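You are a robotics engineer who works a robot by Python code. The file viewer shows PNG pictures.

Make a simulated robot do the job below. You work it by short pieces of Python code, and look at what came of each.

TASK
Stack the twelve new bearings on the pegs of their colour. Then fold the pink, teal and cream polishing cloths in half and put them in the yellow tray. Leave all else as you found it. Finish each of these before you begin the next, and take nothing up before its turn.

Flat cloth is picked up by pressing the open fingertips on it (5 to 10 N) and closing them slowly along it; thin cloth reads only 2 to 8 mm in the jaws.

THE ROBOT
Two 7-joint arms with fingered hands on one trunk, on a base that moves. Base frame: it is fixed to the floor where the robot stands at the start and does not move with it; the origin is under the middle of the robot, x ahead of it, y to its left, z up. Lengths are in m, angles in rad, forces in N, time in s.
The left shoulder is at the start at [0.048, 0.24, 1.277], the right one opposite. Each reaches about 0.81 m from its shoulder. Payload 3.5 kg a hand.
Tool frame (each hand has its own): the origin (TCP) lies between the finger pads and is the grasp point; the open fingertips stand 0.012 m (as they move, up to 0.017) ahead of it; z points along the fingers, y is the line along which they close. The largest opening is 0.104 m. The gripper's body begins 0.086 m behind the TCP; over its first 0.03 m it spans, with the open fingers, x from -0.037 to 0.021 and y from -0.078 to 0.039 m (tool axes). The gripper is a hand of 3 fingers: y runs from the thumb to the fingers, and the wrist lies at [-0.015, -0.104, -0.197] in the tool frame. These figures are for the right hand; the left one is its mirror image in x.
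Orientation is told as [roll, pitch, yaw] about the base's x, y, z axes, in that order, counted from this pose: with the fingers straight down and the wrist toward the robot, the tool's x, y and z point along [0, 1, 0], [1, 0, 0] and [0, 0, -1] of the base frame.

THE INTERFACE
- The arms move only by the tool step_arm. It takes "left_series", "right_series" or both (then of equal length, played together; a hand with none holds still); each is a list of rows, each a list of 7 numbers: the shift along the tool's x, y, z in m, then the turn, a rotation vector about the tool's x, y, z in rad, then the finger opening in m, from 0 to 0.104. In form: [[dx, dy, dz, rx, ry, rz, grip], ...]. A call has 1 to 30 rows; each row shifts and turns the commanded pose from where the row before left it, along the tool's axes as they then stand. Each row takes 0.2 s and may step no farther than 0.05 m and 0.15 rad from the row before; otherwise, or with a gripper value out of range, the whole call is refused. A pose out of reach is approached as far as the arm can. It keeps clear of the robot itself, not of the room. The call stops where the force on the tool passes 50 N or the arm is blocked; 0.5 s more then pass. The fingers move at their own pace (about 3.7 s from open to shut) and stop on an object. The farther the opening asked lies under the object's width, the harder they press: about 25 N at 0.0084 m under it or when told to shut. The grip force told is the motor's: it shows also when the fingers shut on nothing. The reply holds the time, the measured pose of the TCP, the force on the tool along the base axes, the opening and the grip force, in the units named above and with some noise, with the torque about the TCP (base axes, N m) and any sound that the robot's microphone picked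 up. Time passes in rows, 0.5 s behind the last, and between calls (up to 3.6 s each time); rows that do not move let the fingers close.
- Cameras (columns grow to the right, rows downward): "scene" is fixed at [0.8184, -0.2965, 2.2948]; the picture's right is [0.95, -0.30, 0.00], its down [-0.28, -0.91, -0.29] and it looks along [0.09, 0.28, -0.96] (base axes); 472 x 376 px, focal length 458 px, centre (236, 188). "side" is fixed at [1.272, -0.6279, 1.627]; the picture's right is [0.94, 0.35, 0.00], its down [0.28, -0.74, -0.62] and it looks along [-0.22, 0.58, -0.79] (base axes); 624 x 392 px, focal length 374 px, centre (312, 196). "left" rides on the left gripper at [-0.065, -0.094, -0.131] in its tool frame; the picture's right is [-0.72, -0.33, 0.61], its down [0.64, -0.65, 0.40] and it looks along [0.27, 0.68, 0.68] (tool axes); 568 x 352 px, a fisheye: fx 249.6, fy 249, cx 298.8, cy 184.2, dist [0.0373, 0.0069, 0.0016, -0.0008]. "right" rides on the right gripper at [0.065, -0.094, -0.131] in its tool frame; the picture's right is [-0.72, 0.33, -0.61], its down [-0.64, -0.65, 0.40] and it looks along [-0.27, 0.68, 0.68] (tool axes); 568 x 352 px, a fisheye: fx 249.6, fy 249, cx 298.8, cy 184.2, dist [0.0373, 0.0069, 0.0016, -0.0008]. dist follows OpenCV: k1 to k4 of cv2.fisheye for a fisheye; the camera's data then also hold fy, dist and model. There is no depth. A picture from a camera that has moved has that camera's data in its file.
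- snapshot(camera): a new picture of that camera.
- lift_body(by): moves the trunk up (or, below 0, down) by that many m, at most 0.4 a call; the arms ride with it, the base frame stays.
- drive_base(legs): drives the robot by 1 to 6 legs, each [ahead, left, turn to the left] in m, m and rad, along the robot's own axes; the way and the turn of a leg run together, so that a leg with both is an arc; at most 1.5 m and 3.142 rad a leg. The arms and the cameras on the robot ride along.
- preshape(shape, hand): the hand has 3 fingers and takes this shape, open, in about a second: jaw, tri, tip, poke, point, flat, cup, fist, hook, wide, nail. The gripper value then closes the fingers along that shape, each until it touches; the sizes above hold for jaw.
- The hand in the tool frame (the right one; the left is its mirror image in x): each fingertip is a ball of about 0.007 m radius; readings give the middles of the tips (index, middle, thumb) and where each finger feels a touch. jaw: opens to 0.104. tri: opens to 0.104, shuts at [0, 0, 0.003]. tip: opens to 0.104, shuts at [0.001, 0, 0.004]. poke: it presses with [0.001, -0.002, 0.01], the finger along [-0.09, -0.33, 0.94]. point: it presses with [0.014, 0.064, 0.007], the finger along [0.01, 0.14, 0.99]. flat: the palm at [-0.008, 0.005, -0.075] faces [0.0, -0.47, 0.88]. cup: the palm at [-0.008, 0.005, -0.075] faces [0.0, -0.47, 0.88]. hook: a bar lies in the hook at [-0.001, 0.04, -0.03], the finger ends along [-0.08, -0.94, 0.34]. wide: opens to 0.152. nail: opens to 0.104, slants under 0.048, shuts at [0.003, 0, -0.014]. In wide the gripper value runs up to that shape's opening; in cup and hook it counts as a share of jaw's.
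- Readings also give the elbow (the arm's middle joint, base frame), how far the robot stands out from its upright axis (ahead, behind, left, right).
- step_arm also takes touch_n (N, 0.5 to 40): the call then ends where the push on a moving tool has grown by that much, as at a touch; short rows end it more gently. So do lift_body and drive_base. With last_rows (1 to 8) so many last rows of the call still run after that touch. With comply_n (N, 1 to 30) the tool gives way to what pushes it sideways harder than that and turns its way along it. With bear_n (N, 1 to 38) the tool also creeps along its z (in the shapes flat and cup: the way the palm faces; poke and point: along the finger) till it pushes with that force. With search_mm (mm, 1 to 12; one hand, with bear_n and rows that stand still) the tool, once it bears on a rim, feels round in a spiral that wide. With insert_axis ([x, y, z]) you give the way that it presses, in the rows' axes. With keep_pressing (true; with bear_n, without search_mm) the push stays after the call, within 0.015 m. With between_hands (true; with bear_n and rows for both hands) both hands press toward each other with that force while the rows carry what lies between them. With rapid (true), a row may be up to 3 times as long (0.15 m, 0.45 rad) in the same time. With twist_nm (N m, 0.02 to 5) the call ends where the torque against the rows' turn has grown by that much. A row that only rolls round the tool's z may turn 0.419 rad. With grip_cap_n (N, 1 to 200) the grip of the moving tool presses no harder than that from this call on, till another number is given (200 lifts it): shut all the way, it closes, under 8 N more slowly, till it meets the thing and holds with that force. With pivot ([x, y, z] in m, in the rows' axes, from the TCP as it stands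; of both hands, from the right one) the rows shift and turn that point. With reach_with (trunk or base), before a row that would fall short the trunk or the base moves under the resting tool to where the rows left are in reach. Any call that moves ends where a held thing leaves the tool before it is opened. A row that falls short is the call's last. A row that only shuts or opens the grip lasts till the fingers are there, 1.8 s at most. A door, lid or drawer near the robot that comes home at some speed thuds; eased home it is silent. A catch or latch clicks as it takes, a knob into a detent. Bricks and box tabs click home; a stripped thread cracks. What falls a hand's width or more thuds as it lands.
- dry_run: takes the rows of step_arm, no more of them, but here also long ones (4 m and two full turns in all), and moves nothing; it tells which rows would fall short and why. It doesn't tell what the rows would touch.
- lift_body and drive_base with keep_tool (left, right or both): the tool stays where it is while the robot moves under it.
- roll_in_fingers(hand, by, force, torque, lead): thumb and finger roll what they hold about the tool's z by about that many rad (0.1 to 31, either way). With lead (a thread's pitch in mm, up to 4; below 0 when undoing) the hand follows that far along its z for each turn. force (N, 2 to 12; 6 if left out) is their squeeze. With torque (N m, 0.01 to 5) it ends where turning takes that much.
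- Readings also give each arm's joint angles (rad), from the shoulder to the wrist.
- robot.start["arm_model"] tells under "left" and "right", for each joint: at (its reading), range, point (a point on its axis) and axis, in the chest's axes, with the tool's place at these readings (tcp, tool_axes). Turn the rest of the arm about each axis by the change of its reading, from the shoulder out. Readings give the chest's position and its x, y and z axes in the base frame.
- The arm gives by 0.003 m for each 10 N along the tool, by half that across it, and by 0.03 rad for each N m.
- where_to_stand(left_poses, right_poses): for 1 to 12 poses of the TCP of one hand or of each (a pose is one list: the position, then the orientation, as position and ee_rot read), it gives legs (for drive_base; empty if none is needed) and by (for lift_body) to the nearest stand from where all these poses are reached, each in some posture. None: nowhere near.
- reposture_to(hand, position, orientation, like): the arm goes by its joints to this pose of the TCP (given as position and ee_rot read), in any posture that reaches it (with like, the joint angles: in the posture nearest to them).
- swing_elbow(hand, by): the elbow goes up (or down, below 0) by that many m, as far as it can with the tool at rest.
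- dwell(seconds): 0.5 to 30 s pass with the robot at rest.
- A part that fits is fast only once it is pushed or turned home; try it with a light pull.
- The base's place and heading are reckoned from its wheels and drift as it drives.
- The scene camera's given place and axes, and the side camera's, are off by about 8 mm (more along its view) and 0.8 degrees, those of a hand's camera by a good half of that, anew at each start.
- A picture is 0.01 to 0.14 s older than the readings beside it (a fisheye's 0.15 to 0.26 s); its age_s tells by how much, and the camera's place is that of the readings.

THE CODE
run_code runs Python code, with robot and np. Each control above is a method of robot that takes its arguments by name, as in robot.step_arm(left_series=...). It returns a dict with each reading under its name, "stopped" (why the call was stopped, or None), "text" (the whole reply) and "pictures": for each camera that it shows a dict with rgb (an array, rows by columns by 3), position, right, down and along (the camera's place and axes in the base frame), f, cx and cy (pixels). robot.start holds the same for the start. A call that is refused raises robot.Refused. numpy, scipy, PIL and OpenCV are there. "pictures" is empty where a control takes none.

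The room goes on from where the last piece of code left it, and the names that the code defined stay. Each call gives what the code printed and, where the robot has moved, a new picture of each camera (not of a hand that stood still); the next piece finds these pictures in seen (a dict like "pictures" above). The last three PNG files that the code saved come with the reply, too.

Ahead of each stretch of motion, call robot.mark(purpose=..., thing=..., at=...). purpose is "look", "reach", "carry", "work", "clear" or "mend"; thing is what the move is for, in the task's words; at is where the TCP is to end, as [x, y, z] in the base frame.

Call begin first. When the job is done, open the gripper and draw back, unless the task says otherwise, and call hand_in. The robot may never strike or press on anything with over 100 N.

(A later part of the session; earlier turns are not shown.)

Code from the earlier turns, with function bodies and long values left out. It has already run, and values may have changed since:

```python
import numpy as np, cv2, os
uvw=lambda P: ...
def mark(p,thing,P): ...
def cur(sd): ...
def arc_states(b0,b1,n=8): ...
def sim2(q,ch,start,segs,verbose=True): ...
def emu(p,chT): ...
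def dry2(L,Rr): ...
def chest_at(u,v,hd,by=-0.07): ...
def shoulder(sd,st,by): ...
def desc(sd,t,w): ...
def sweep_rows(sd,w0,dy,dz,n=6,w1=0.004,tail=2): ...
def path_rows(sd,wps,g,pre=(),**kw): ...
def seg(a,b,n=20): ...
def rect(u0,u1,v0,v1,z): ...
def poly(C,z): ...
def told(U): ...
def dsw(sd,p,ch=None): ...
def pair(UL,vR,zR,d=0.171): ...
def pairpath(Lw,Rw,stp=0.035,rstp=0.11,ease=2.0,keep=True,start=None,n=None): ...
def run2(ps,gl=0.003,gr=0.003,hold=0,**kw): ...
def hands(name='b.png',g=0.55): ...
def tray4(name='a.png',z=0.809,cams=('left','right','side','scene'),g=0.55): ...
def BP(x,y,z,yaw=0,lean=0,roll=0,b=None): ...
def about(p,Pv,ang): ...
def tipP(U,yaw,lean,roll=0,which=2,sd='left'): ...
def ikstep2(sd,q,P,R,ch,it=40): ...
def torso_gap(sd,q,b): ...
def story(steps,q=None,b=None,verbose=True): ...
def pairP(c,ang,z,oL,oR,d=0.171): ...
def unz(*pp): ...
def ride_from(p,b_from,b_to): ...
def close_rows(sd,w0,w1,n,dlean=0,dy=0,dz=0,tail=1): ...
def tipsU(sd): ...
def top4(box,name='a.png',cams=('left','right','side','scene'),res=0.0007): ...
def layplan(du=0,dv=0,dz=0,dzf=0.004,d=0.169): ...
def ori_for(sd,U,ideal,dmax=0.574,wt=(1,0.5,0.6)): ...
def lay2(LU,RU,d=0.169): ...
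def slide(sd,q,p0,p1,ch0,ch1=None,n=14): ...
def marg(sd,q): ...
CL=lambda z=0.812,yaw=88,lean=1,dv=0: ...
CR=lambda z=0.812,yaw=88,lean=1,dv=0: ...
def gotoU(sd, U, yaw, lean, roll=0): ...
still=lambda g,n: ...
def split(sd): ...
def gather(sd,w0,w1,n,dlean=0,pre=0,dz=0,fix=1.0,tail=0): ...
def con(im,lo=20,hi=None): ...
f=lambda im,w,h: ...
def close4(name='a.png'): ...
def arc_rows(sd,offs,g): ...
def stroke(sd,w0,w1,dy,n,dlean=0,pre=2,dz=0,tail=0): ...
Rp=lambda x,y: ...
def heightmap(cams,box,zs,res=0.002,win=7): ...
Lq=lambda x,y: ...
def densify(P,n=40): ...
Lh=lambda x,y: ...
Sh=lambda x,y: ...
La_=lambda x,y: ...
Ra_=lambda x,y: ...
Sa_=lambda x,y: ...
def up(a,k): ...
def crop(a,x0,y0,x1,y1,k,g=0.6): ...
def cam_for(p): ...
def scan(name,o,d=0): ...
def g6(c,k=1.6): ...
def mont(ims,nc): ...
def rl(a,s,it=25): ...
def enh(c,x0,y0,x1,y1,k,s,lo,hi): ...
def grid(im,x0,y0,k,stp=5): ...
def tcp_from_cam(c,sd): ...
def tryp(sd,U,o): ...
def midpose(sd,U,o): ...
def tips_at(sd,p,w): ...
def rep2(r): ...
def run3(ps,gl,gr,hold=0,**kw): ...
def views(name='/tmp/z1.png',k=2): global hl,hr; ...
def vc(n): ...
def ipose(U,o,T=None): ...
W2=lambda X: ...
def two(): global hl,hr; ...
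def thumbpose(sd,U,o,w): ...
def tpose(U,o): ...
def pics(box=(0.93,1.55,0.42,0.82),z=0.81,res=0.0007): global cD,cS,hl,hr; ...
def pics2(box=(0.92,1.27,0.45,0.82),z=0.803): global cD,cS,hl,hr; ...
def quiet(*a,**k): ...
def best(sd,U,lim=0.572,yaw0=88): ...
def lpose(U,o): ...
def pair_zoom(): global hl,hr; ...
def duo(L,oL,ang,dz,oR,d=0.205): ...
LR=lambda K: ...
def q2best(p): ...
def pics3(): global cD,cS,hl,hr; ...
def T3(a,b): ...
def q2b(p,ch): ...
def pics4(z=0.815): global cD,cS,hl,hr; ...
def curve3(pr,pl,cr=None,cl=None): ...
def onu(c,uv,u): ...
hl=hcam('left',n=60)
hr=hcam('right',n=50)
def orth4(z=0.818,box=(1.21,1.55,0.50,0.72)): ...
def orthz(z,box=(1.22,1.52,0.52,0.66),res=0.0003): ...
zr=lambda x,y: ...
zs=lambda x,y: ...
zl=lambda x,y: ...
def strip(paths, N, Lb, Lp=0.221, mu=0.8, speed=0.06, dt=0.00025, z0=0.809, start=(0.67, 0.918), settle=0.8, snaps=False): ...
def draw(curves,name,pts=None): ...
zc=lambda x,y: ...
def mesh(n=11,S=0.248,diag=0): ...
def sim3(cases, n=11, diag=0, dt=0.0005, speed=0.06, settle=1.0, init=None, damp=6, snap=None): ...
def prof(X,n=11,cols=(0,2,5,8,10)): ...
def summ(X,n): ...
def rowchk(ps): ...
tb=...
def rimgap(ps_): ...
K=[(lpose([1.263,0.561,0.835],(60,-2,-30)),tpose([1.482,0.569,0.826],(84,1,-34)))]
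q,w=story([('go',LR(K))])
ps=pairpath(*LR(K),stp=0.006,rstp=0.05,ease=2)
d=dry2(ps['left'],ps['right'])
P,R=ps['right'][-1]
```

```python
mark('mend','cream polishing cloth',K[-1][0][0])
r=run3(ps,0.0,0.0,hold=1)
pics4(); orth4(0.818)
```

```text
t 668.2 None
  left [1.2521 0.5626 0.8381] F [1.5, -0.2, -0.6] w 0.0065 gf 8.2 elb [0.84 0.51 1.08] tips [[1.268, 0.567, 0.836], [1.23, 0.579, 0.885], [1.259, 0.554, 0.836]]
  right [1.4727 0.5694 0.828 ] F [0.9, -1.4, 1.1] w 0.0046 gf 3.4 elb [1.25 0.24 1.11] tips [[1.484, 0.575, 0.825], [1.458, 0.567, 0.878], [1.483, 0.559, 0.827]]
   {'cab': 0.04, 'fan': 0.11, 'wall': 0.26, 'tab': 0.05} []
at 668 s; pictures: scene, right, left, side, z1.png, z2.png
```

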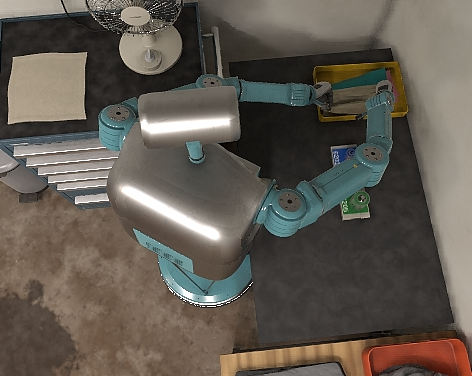

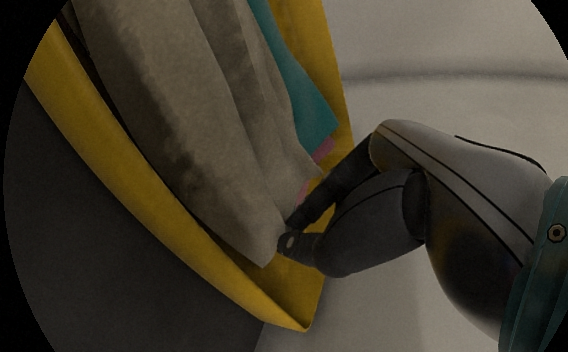

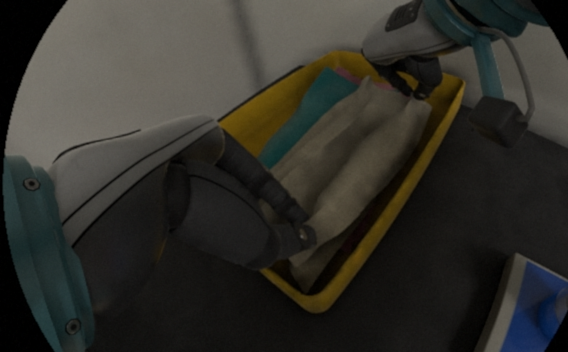

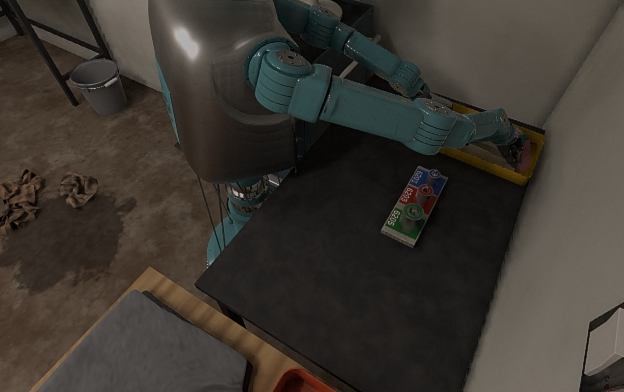

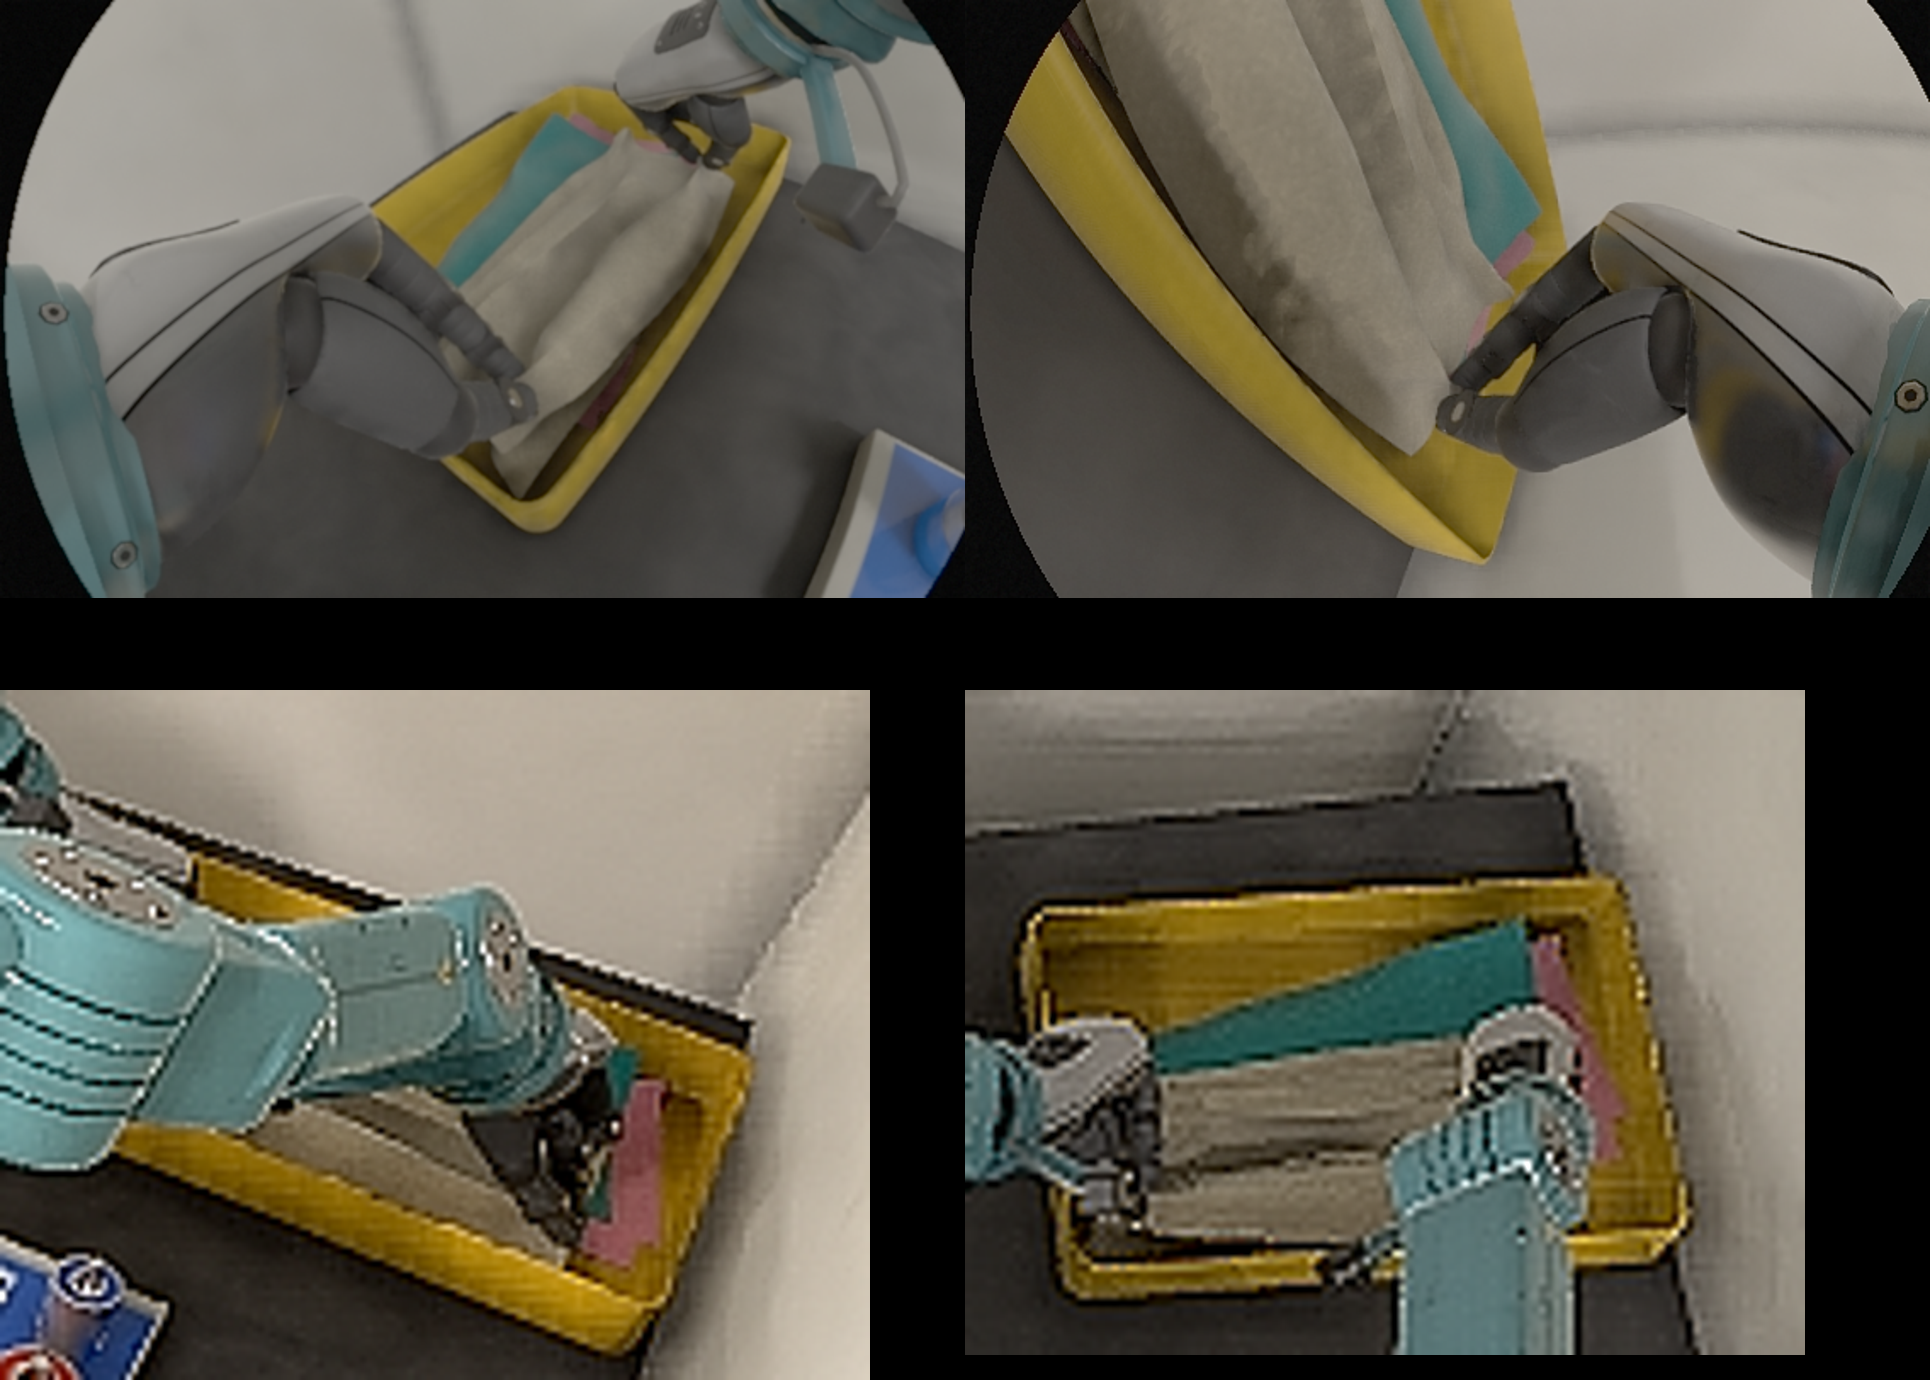

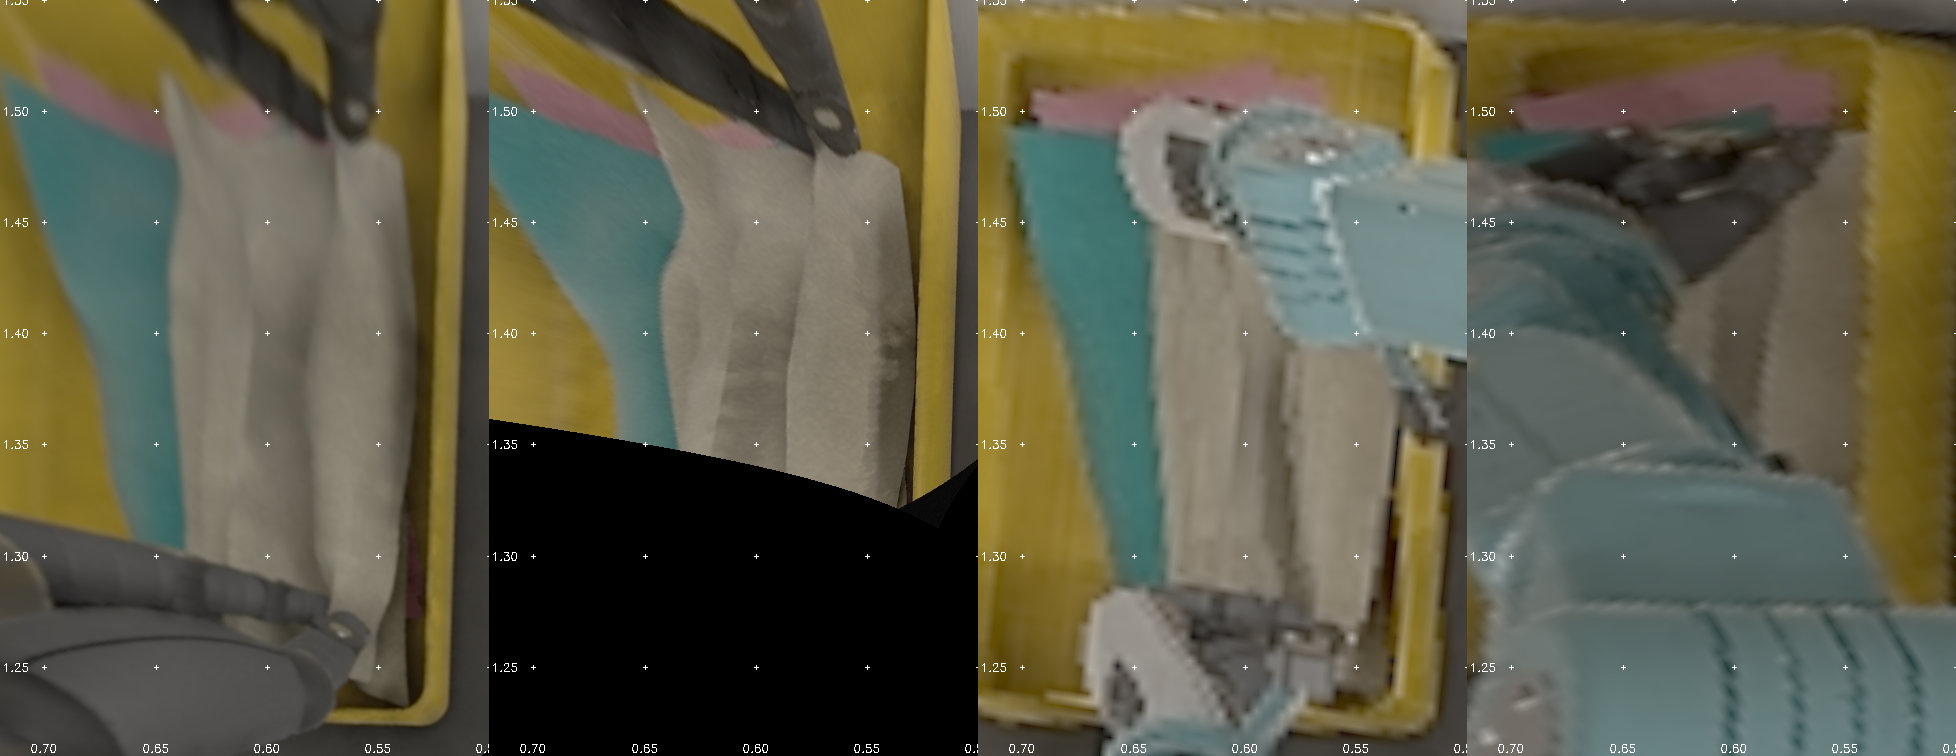

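```python
def relpath(sd,w0,w1,n):
    P,R=cur(sd); hy=R[:,1]*[1,1,0]; hy/=np.linalg.norm(hy)
    return [(P+hy*(w1-w0)/2*min(1,(i+1)/n)*0.9+[0,0,0.002*min(1,(i+1)/n)],R) for i in range(n+1)]
oL=relpath('left',0.0065,0.028,4); oR=relpath('right',0.0046,0.028,4)
K=[(lpose([1.269,0.572,0.865],(60,-1,-30)),tpose([1.481,0.580,0.858],(84,1,-34))),
   (lpose([1.270,0.575,0.915],(61,2,-30)),tpose([1.472,0.582,0.910],(83,2,-34)))]
up=pairpath(*LR(K),stp=0.02,rstp=0.06,ease=2,keep=False,start={'left':oL[-1],'right':oR[-1]})
ps={'left':oL+up['left'],'right':oR+up['right']}
rowchk(ps); d=dry2(ps['left'],ps['right']); print(d)
g=[0.013,0.018,0.023,0.028,0.028,0.030,0.034,0.038]
if d==['every row is in reach']:
    mark('clear','cream polishing cloth',K[-1][0][0])
    r=run3(ps,g,g,hold=0)
    pics4(); orth4(0.814)
```

```text
[1.253 0.565 0.839] dsw 0.571 e 0.0000 [-0.36  0.57  1.53] [1.473 0.572 0.828] dsw 0.557 e 0.0000 [0.56 0.77 0.14] cab 0.043
[1.255 0.567 0.839] dsw 0.573 e 0.0002 [-0.37  0.55  1.51] [1.473 0.575 0.829] dsw 0.559 e 0.0001 [0.54 0.75 0.12] cab 0.045
[1.256 0.569 0.84 ] dsw 0.574 e 0.0000 [-0.38  0.51  1.48] [1.474 0.577 0.829] dsw 0.561 e 0.0002 [0.53 0.73 0.1 ] cab 0.046
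[1.257 0.571 0.84 ] dsw 0.576 e 0.0000 [-0.4   0.48  1.46] [1.474 0.58  0.83 ] dsw 0.563 e 0.0002 [0.52 0.71 0.08] cab 0.048
[1.257 0.571 0.84 ] dsw 0.576 e 0.0000 [-0.4   0.48  1.46] [1.474 0.58  0.83 ] dsw 0.563 e 0.0002 [0.52 0.71 0.08] cab 0.048
[1.257 0.571 0.844] dsw 0.574 e 0.0001 [-0.39  0.5   1.47] [1.474 0.58  0.834] dsw 0.561 e 0.0000 [0.53 0.73 0.09] cab 0.049
[1.258 0.572 0.855] dsw 0.571 e 0.0000 [-0.35  0.57  1.5 ] [1.472 0.58  0.847] dsw 0.556 e 0.0000 [0.55 0.79 0.11] cab 0.052
[1.258 0.573 0.87 ] dsw 0.566 e 0.0000 [-0.32  0.66  1.55] [1.471 0.581 0.863] dsw 0.550 e 0.0000 [0.59 0.86 0.13] cab 0.057
[1.258 0.574 0.886] dsw 0.561 e 0.0000 [-0.29  0.73  1.58] [1.468 0.581 0.88 ] dsw 0.544 e 0.0000 [0.61 0.92 0.14] cab 0.063
[1.259 0.575 0.902] dsw 0.556 e 0.0000 [-0.27  0.79  1.62] [1.465 0.582 0.896] dsw 0.537 e 0.0000 [0.64 0.98 0.17] cab 0.069
[1.259 0.576 0.914] dsw 0.552 e 0.0000 [-0.26  0.84  1.65] [1.463 0.582 0.909] dsw 0.532 e 0.0000 [0.66 1.03 0.19] cab 0.073
[1.259 0.576 0.918] dsw 0.550 e 0.0000 [-0.25  0.85  1.66] [1.462 0.583 0.913] dsw 0.531 e 0.0000 [0.66 1.04 0.19] cab 0.075
['every row is in reach']
t 671.1 None
  left [1.2591 0.5758 0.9176] F [1.1, 0.0, -1.0] w 0.0361 gf 0.0 elb [0.83 0.55 1.12] tips [[1.283, 0.597, 0.915], [1.239, 0.587, 0.954], [1.257, 0.552, 0.914]]
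  right [1.4609 0.5824 0.9124] F [0.4, -1.2, 1.2] w 0.0372 gf 0.1 elb [1.27 0.23 1.16] tips [[1.476, 0.608, 0.91], [1.451, 0.579, 0.957], [1.47, 0.556, 0.91]]
   {'cab': 0.075, 'fan': 0.095, 'wall': 0.254, 'tab': 0.122} []
at 671 s; pictures: scene, right, left, side, z1.png, z2.png
```

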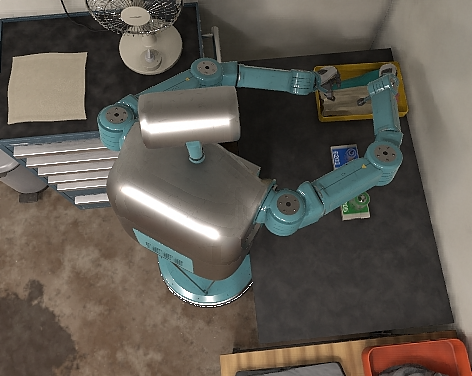

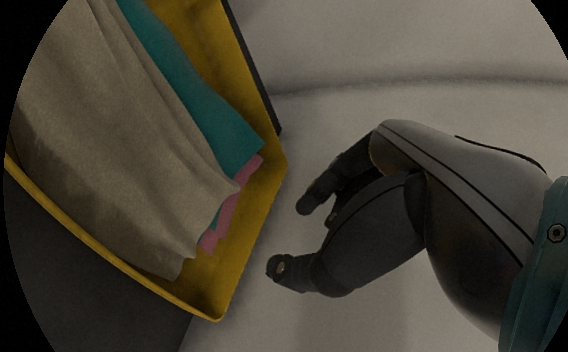

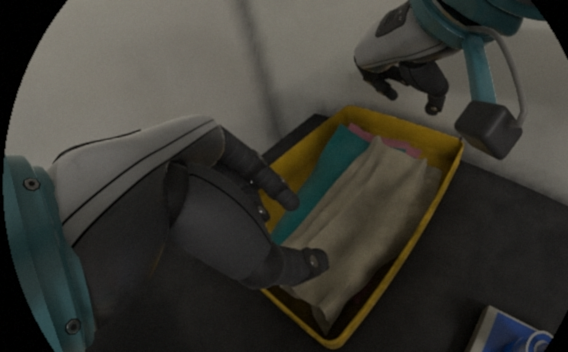

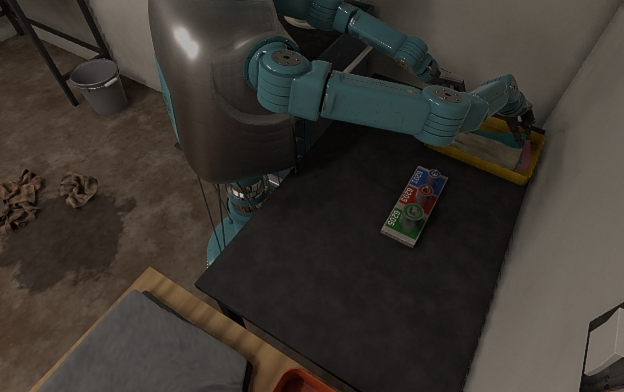

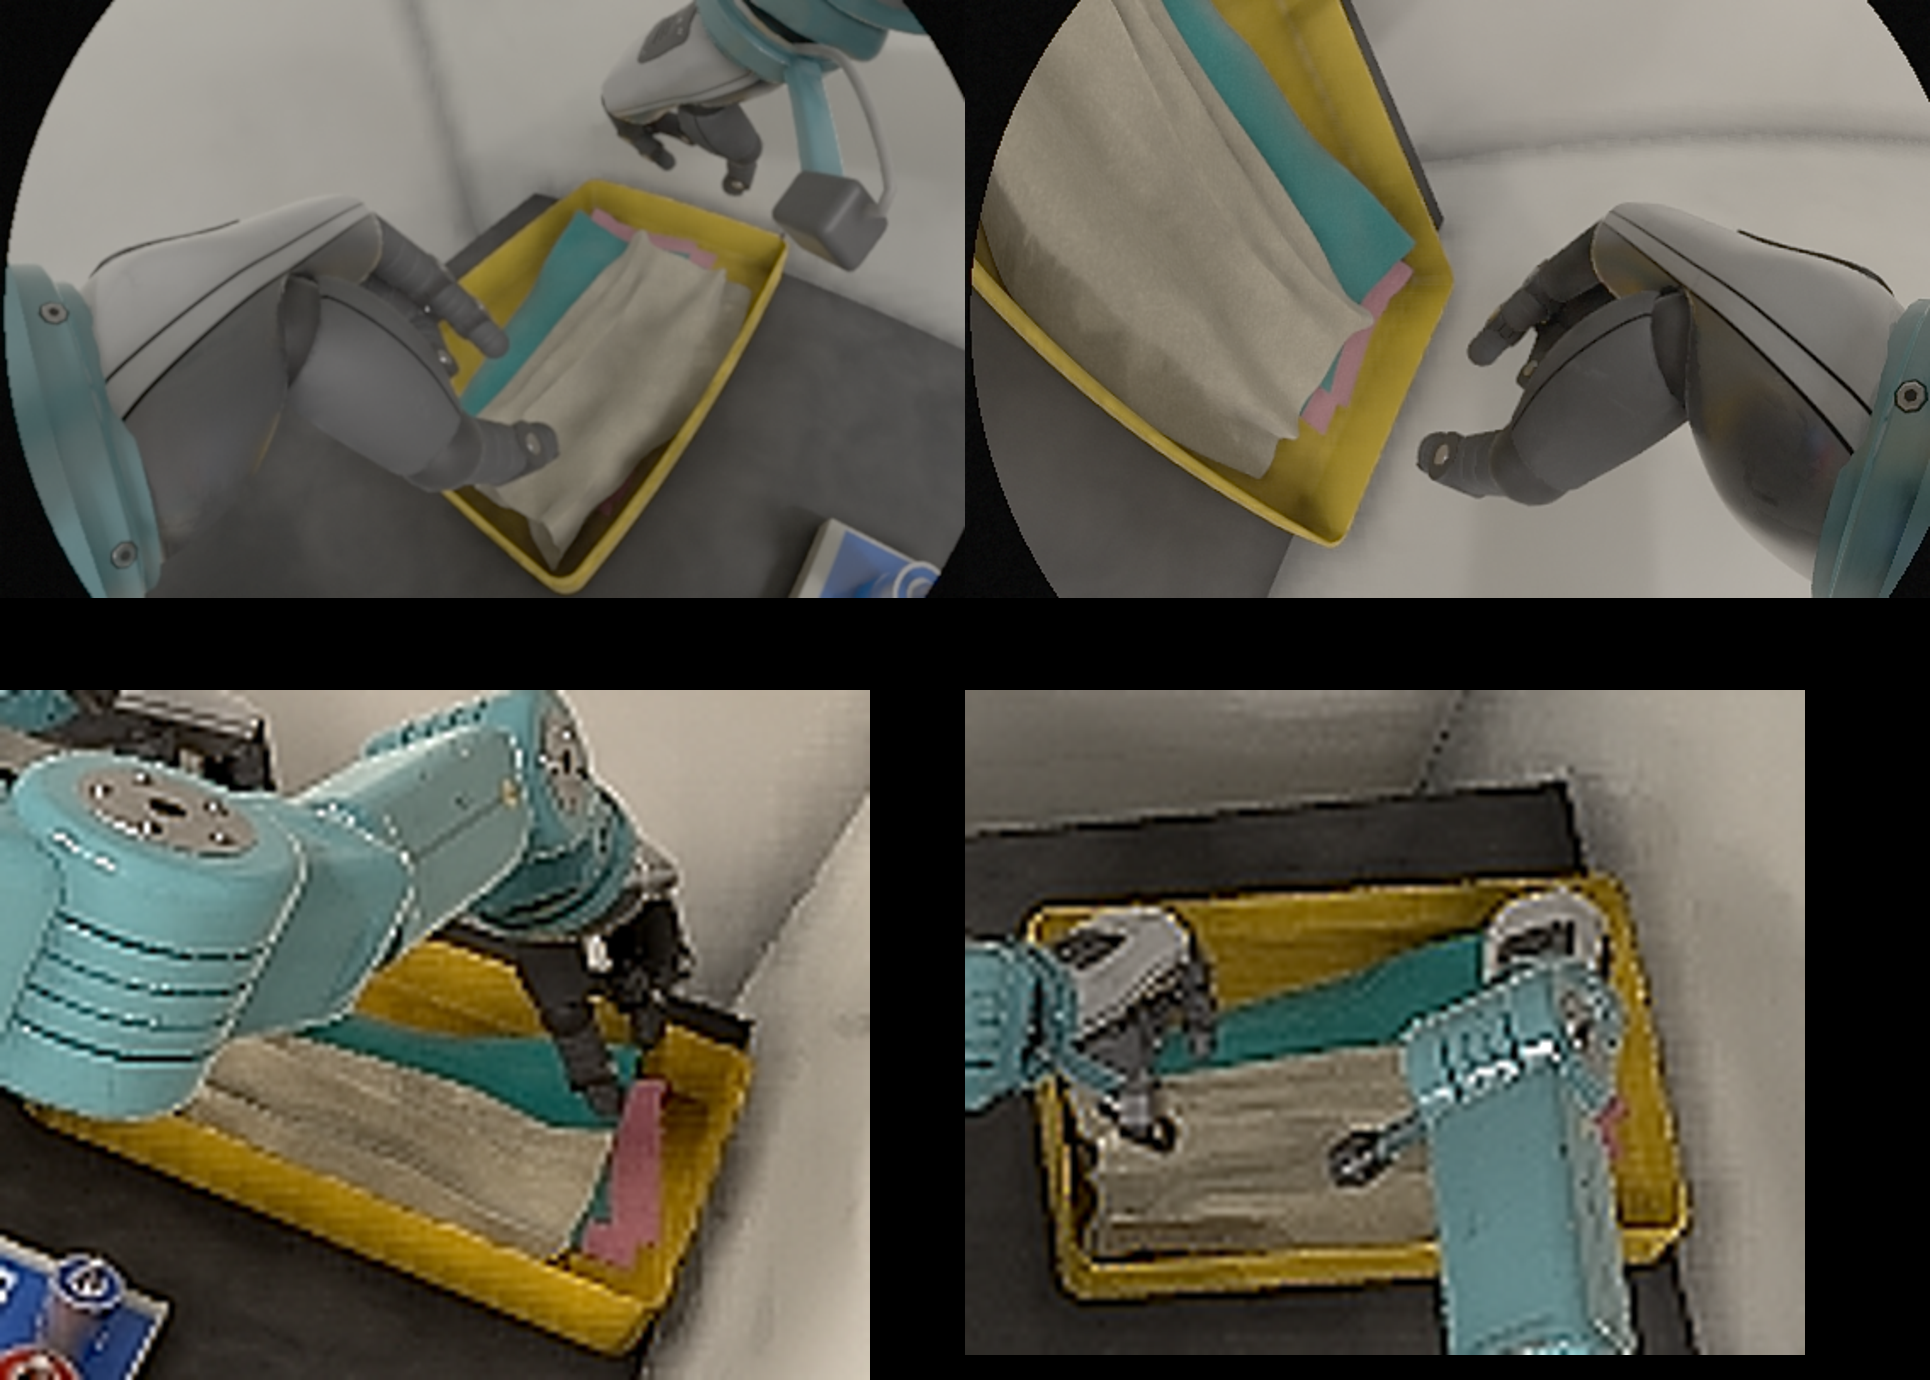

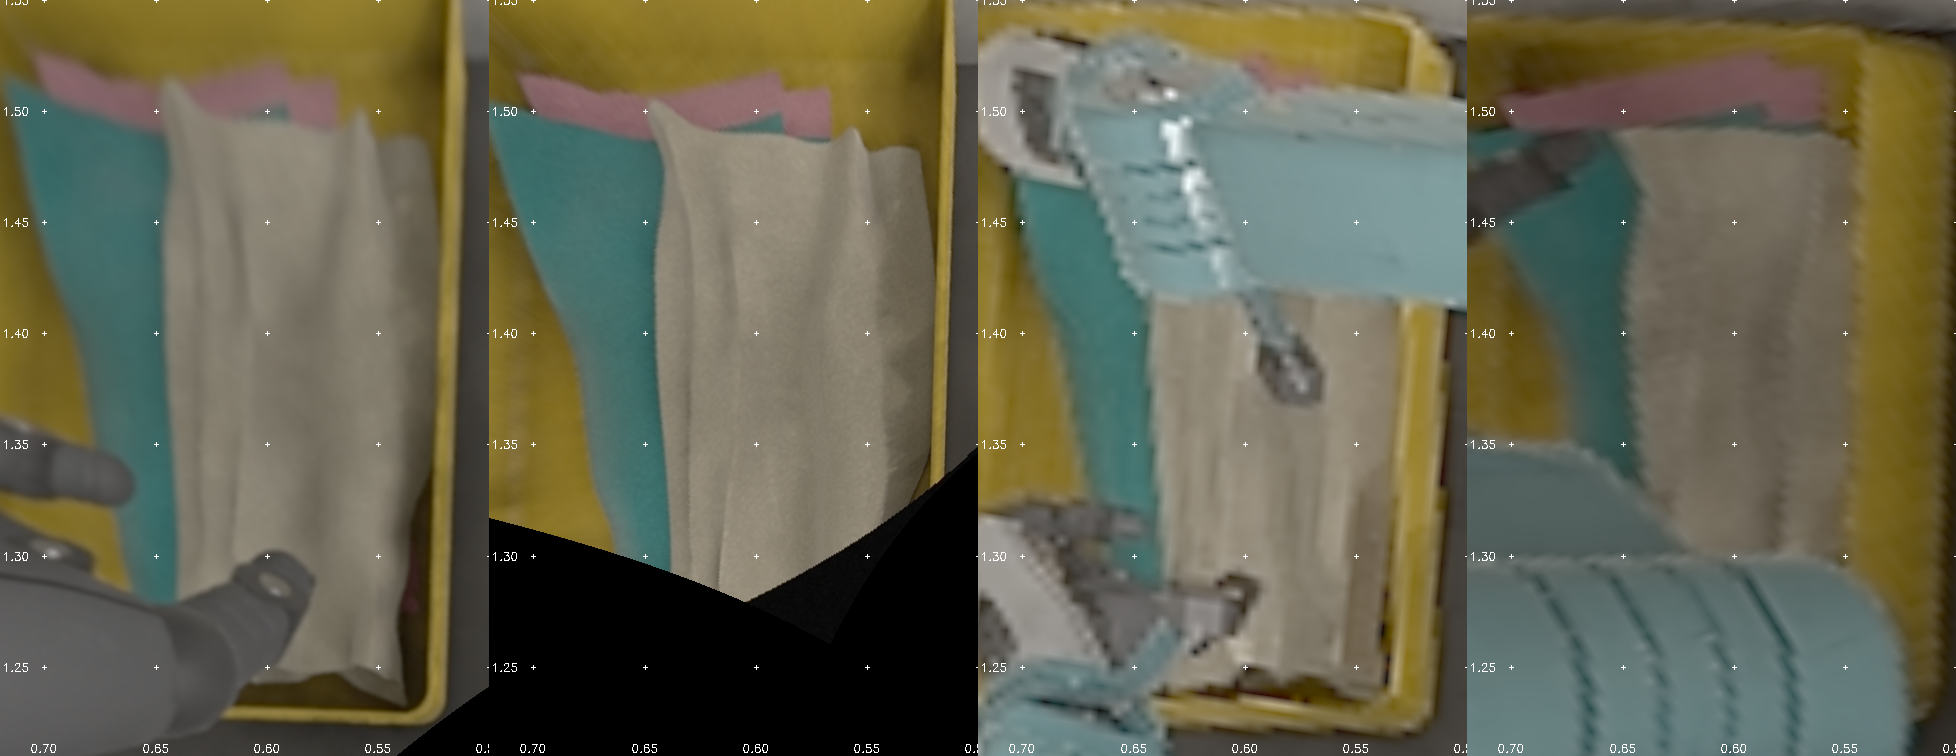

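```python
mont([grid(enh(hl,250,100,480,344,4,0.6,5,150),250,100,4,10),grid(enh(hr,10,60,290,330,4,0.6,5,160),10,60,4,10)],2).save('/tmp/z3.png')
print('T2',T3(zl(751,289),zr(1262,477))); print('pinch ridge',T3(zl(724,268),zr(1297,438))); print('fold end',T3(zl(641,230),zr(1375,318)))
print('teal fold end',T3(zl(580,211),zr(1414,243))); print('pink fold end',T3(zl(597,208),zr(1407,261))); print('pink corner',T3(zl(714,255),zr(1325,434)))
for L_,R_ in (([1.22,0.50,1.03],[1.36,0.40,1.05]),([1.18,0.47,1.05],[1.33,0.33,1.06]),([1.15,0.46,1.04],[1.30,0.27,1.05]),([1.20,0.52,1.05],[1.33,0.36,1.06])):
    for oL_,oR_ in (((58,8,-28),(70,10,-28)),((55,15,-22),(62,15,-20))):
        K=[(lpose([1.26,0.565,0.97],(60,4,-30)),tpose([1.45,0.555,0.975],(80,4,-33))),(lpose(L_,oL_),tpose(R_,oR_))]
        print(L_,R_,oL_,oR_); q,w=story([('go',LR(K))]); print('  w',round(w,3))
```

```text
T2 (array([1.4627, 0.5259, 0.8365]), array([0.0007, 0.0007]))
pinch ridge (array([1.4676, 0.5495, 0.8412]), array([0.0019, 0.0019]))
fold end (array([1.48  , 0.6291, 0.8393]), array([0.0015, 0.0015]))
teal fold end (array([1.4774, 0.6896, 0.841 ]), array([0.0019, 0.0019]))
pink fold end (array([1.4743, 0.6685, 0.8494]), array([0.0043, 0.0043]))
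pink corner (array([1.5169, 0.572 , 0.8096]), array([0.0021, 0.0021]))
[1.22, 0.5, 1.03] [1.36, 0.4, 1.05] (58, 8, -28) (70, 10, -28)
go cab/fan/wall/mutual/torso [0.08  0.049 0.073 0.054 0.093] err 0.0001 
   L [1.21 0.5  1.03] elb [0.81 0.59 1.17] [ 1.58 -0.1  -1.52  1.5   0.6  -1.26  1.88] 
   R [1.35 0.4  1.05] elb [1.29 0.03 1.21] [ 1.76  1.35 -1.61  2.25  0.7  -1.24  0.7 ]
  w 0.049
[1.22, 0.5, 1.03] [1.36, 0.4, 1.05] (55, 15, -22) (62, 15, -20)
go cab/fan/wall/mutual/torso [0.08  0.053 0.074 0.031 0.092] err 0.0001 
   L [1.21 0.5  1.03] elb [0.82 0.58 1.18] [ 1.61 -0.14 -1.58  1.51  0.53 -1.31  1.85] 
   R [1.35 0.4  1.05] elb [1.29 0.02 1.21] [ 1.72  1.39 -1.58  2.27  0.67 -1.21  0.88]
  w 0.053
[1.18, 0.47, 1.05] [1.33, 0.33, 1.06] (58, 8, -28) (70, 10, -28)
go cab/fan/wall/mutual/torso [0.08  0.037 0.074 0.062 0.088] err 0.0001 
   L [1.17 0.47 1.05] elb [0.8  0.6  1.18] [ 1.61 -0.05 -1.5   1.74  0.62 -1.42  1.97] 
   R [1.32 0.33 1.06] elb [ 1.26 -0.04  1.21] [ 1.8   1.6  -1.59  2.5   0.75 -1.27  0.67]
  w 0.037
[1.18, 0.47, 1.05] [1.33, 0.33, 1.06] (55, 15, -22) (62, 15, -20)
go cab/fan/wall/mutual/torso [0.08  0.042 0.074 0.062 0.073] err 0.0001 
   L [1.17 0.47 1.05] elb [0.81 0.59 1.19] [ 1.65 -0.09 -1.56  1.74  0.56 -1.47  1.93] 
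   R [1.32 0.33 1.06] elb [ 1.25 -0.05  1.21] [ 1.76  1.64 -1.57  2.51  0.72 -1.23  0.85]
  w 0.042
[1.15, 0.46, 1.04] [1.3, 0.27, 1.05] (58, 8, -28) (70, 10, -28)
go cab/fan/wall/mutual/torso [0.08  0.028 0.074 0.063 0.063] err 0.1003 
   L [1.14 0.46 1.04] elb [0.79 0.61 1.17] [ 1.58 -0.   -1.52  1.88  0.58 -1.49  2.03] 
   R [1.36 0.24 1.05] elb [ 1.2  -0.11  1.2 ] [ 1.77  1.91 -1.59  2.51  0.74 -1.2   0.61]
  w -0.903
[1.15, 0.46, 1.04] [1.3, 0.27, 1.05] (55, 15, -22) (62, 15, -20)
go cab/fan/wall/mutual/torso [0.08  0.034 0.074 0.064 0.048] err 0.1031 
   L [1.14 0.46 1.04] elb [0.8  0.6  1.18] [ 1.62 -0.05 -1.58  1.89  0.53 -1.55  1.99] 
   R [1.36 0.23 1.05] elb [ 1.19 -0.12  1.2 ] [ 1.74  1.96 -1.58  2.51  0.71 -1.13  0.79]
  w -0.931
[1.2, 0.52, 1.05] [1.33, 0.36, 1.06] (58, 8, -28) (70, 10, -28)
go cab/fan/wall/mutual/torso [0.08  0.03  0.073 0.061 0.092] err 0.0002 
   L [1.19 0.52 1.05] elb [0.79 0.61 1.18] [ 1.61 -0.01 -1.49  1.59  0.65 -1.28  1.85] 
   R [1.32 0.36 1.06] elb [ 1.28 -0.01  1.21] [ 1.79  1.47 -1.59  2.44  0.73 -1.31  0.71]
  w 0.03
[1.2, 0.52, 1.05] [1.33, 0.36, 1.06] (55, 15, -22) (62, 15, -20)
go cab/fan/wall/mutual/torso [0.08  0.036 0.073 0.06  0.092] err 0.0001 
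   L [1.19 0.52 1.05] elb [0.8  0.6  1.19] [ 1.65 -0.05 -1.55  1.61  0.58 -1.32  1.82] 
   R [1.32 0.36 1.06] elb [ 1.27 -0.02  1.21] [ 1.75  1.51 -1.57  2.45  0.7  -1.28  0.9 ]
  w 0.036
at 671 s; pictures: none, as the robot has not moved
```

```python
K=[(lpose([1.255,0.56,0.965],(60,4,-30)),tpose([1.45,0.545,0.975],(80,4,-33))),(lpose([1.215,0.495,1.02],(58,10,-26)),tpose([1.365,0.385,1.05],(68,10,-26)))]
q,w=story([('go',LR(K))]); print(w)
ps=pairpath(*LR(K),stp=0.026,rstp=0.07,ease=2.5,keep=False)
d=dry2(ps['left'],ps['right']); n_=len(ps['left']); print(d,n_)
g=list(np.minimum(0.038+0.0055*np.arange(1,n_+1),0.10))
if w>0.045 and d==['every row is in reach']:
    mark('clear','cream polishing cloth',K[-1][0][0])
    r=run3(ps,g,g,hold=0)
    pics4(); orth4(0.812)
```

```text
go cab/fan/wall/mutual/torso [0.08  0.051 0.073 0.053 0.093] err 0.0001 
   L [1.2  0.5  1.02] elb [0.81 0.58 1.17] [ 1.57 -0.12 -1.55  1.53  0.56 -1.3   1.9 ] 
   R [1.36 0.39 1.05] elb [1.28 0.01 1.21] [ 1.76  1.41 -1.6   2.26  0.73 -1.22  0.7 ]
0.051
['every row is in reach'] 14
t 674.3 None
  left [1.2042 0.4946 1.0227] F [1.3, 0.1, -0.8] w 0.0931 gf 0.2 elb [0.81 0.58 1.16] tips [[1.243, 0.538, 1.028], [1.184, 0.501, 1.06], [1.185, 0.447, 1.011]]
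  right [1.3567 0.3852 1.0532] F [1.0, -1.1, 1.0] w 0.0999 gf 0.0 elb [1.28 0.01 1.21] tips [[1.388, 0.436, 1.061], [1.35, 0.378, 1.099], [1.345, 0.332, 1.041]]
   {'cab': 0.119, 'fan': 0.054, 'wall': 0.291, 'tab': 0.213} []
at 688 s; pictures: scene, right, left, side, z1.png, z2.png
```

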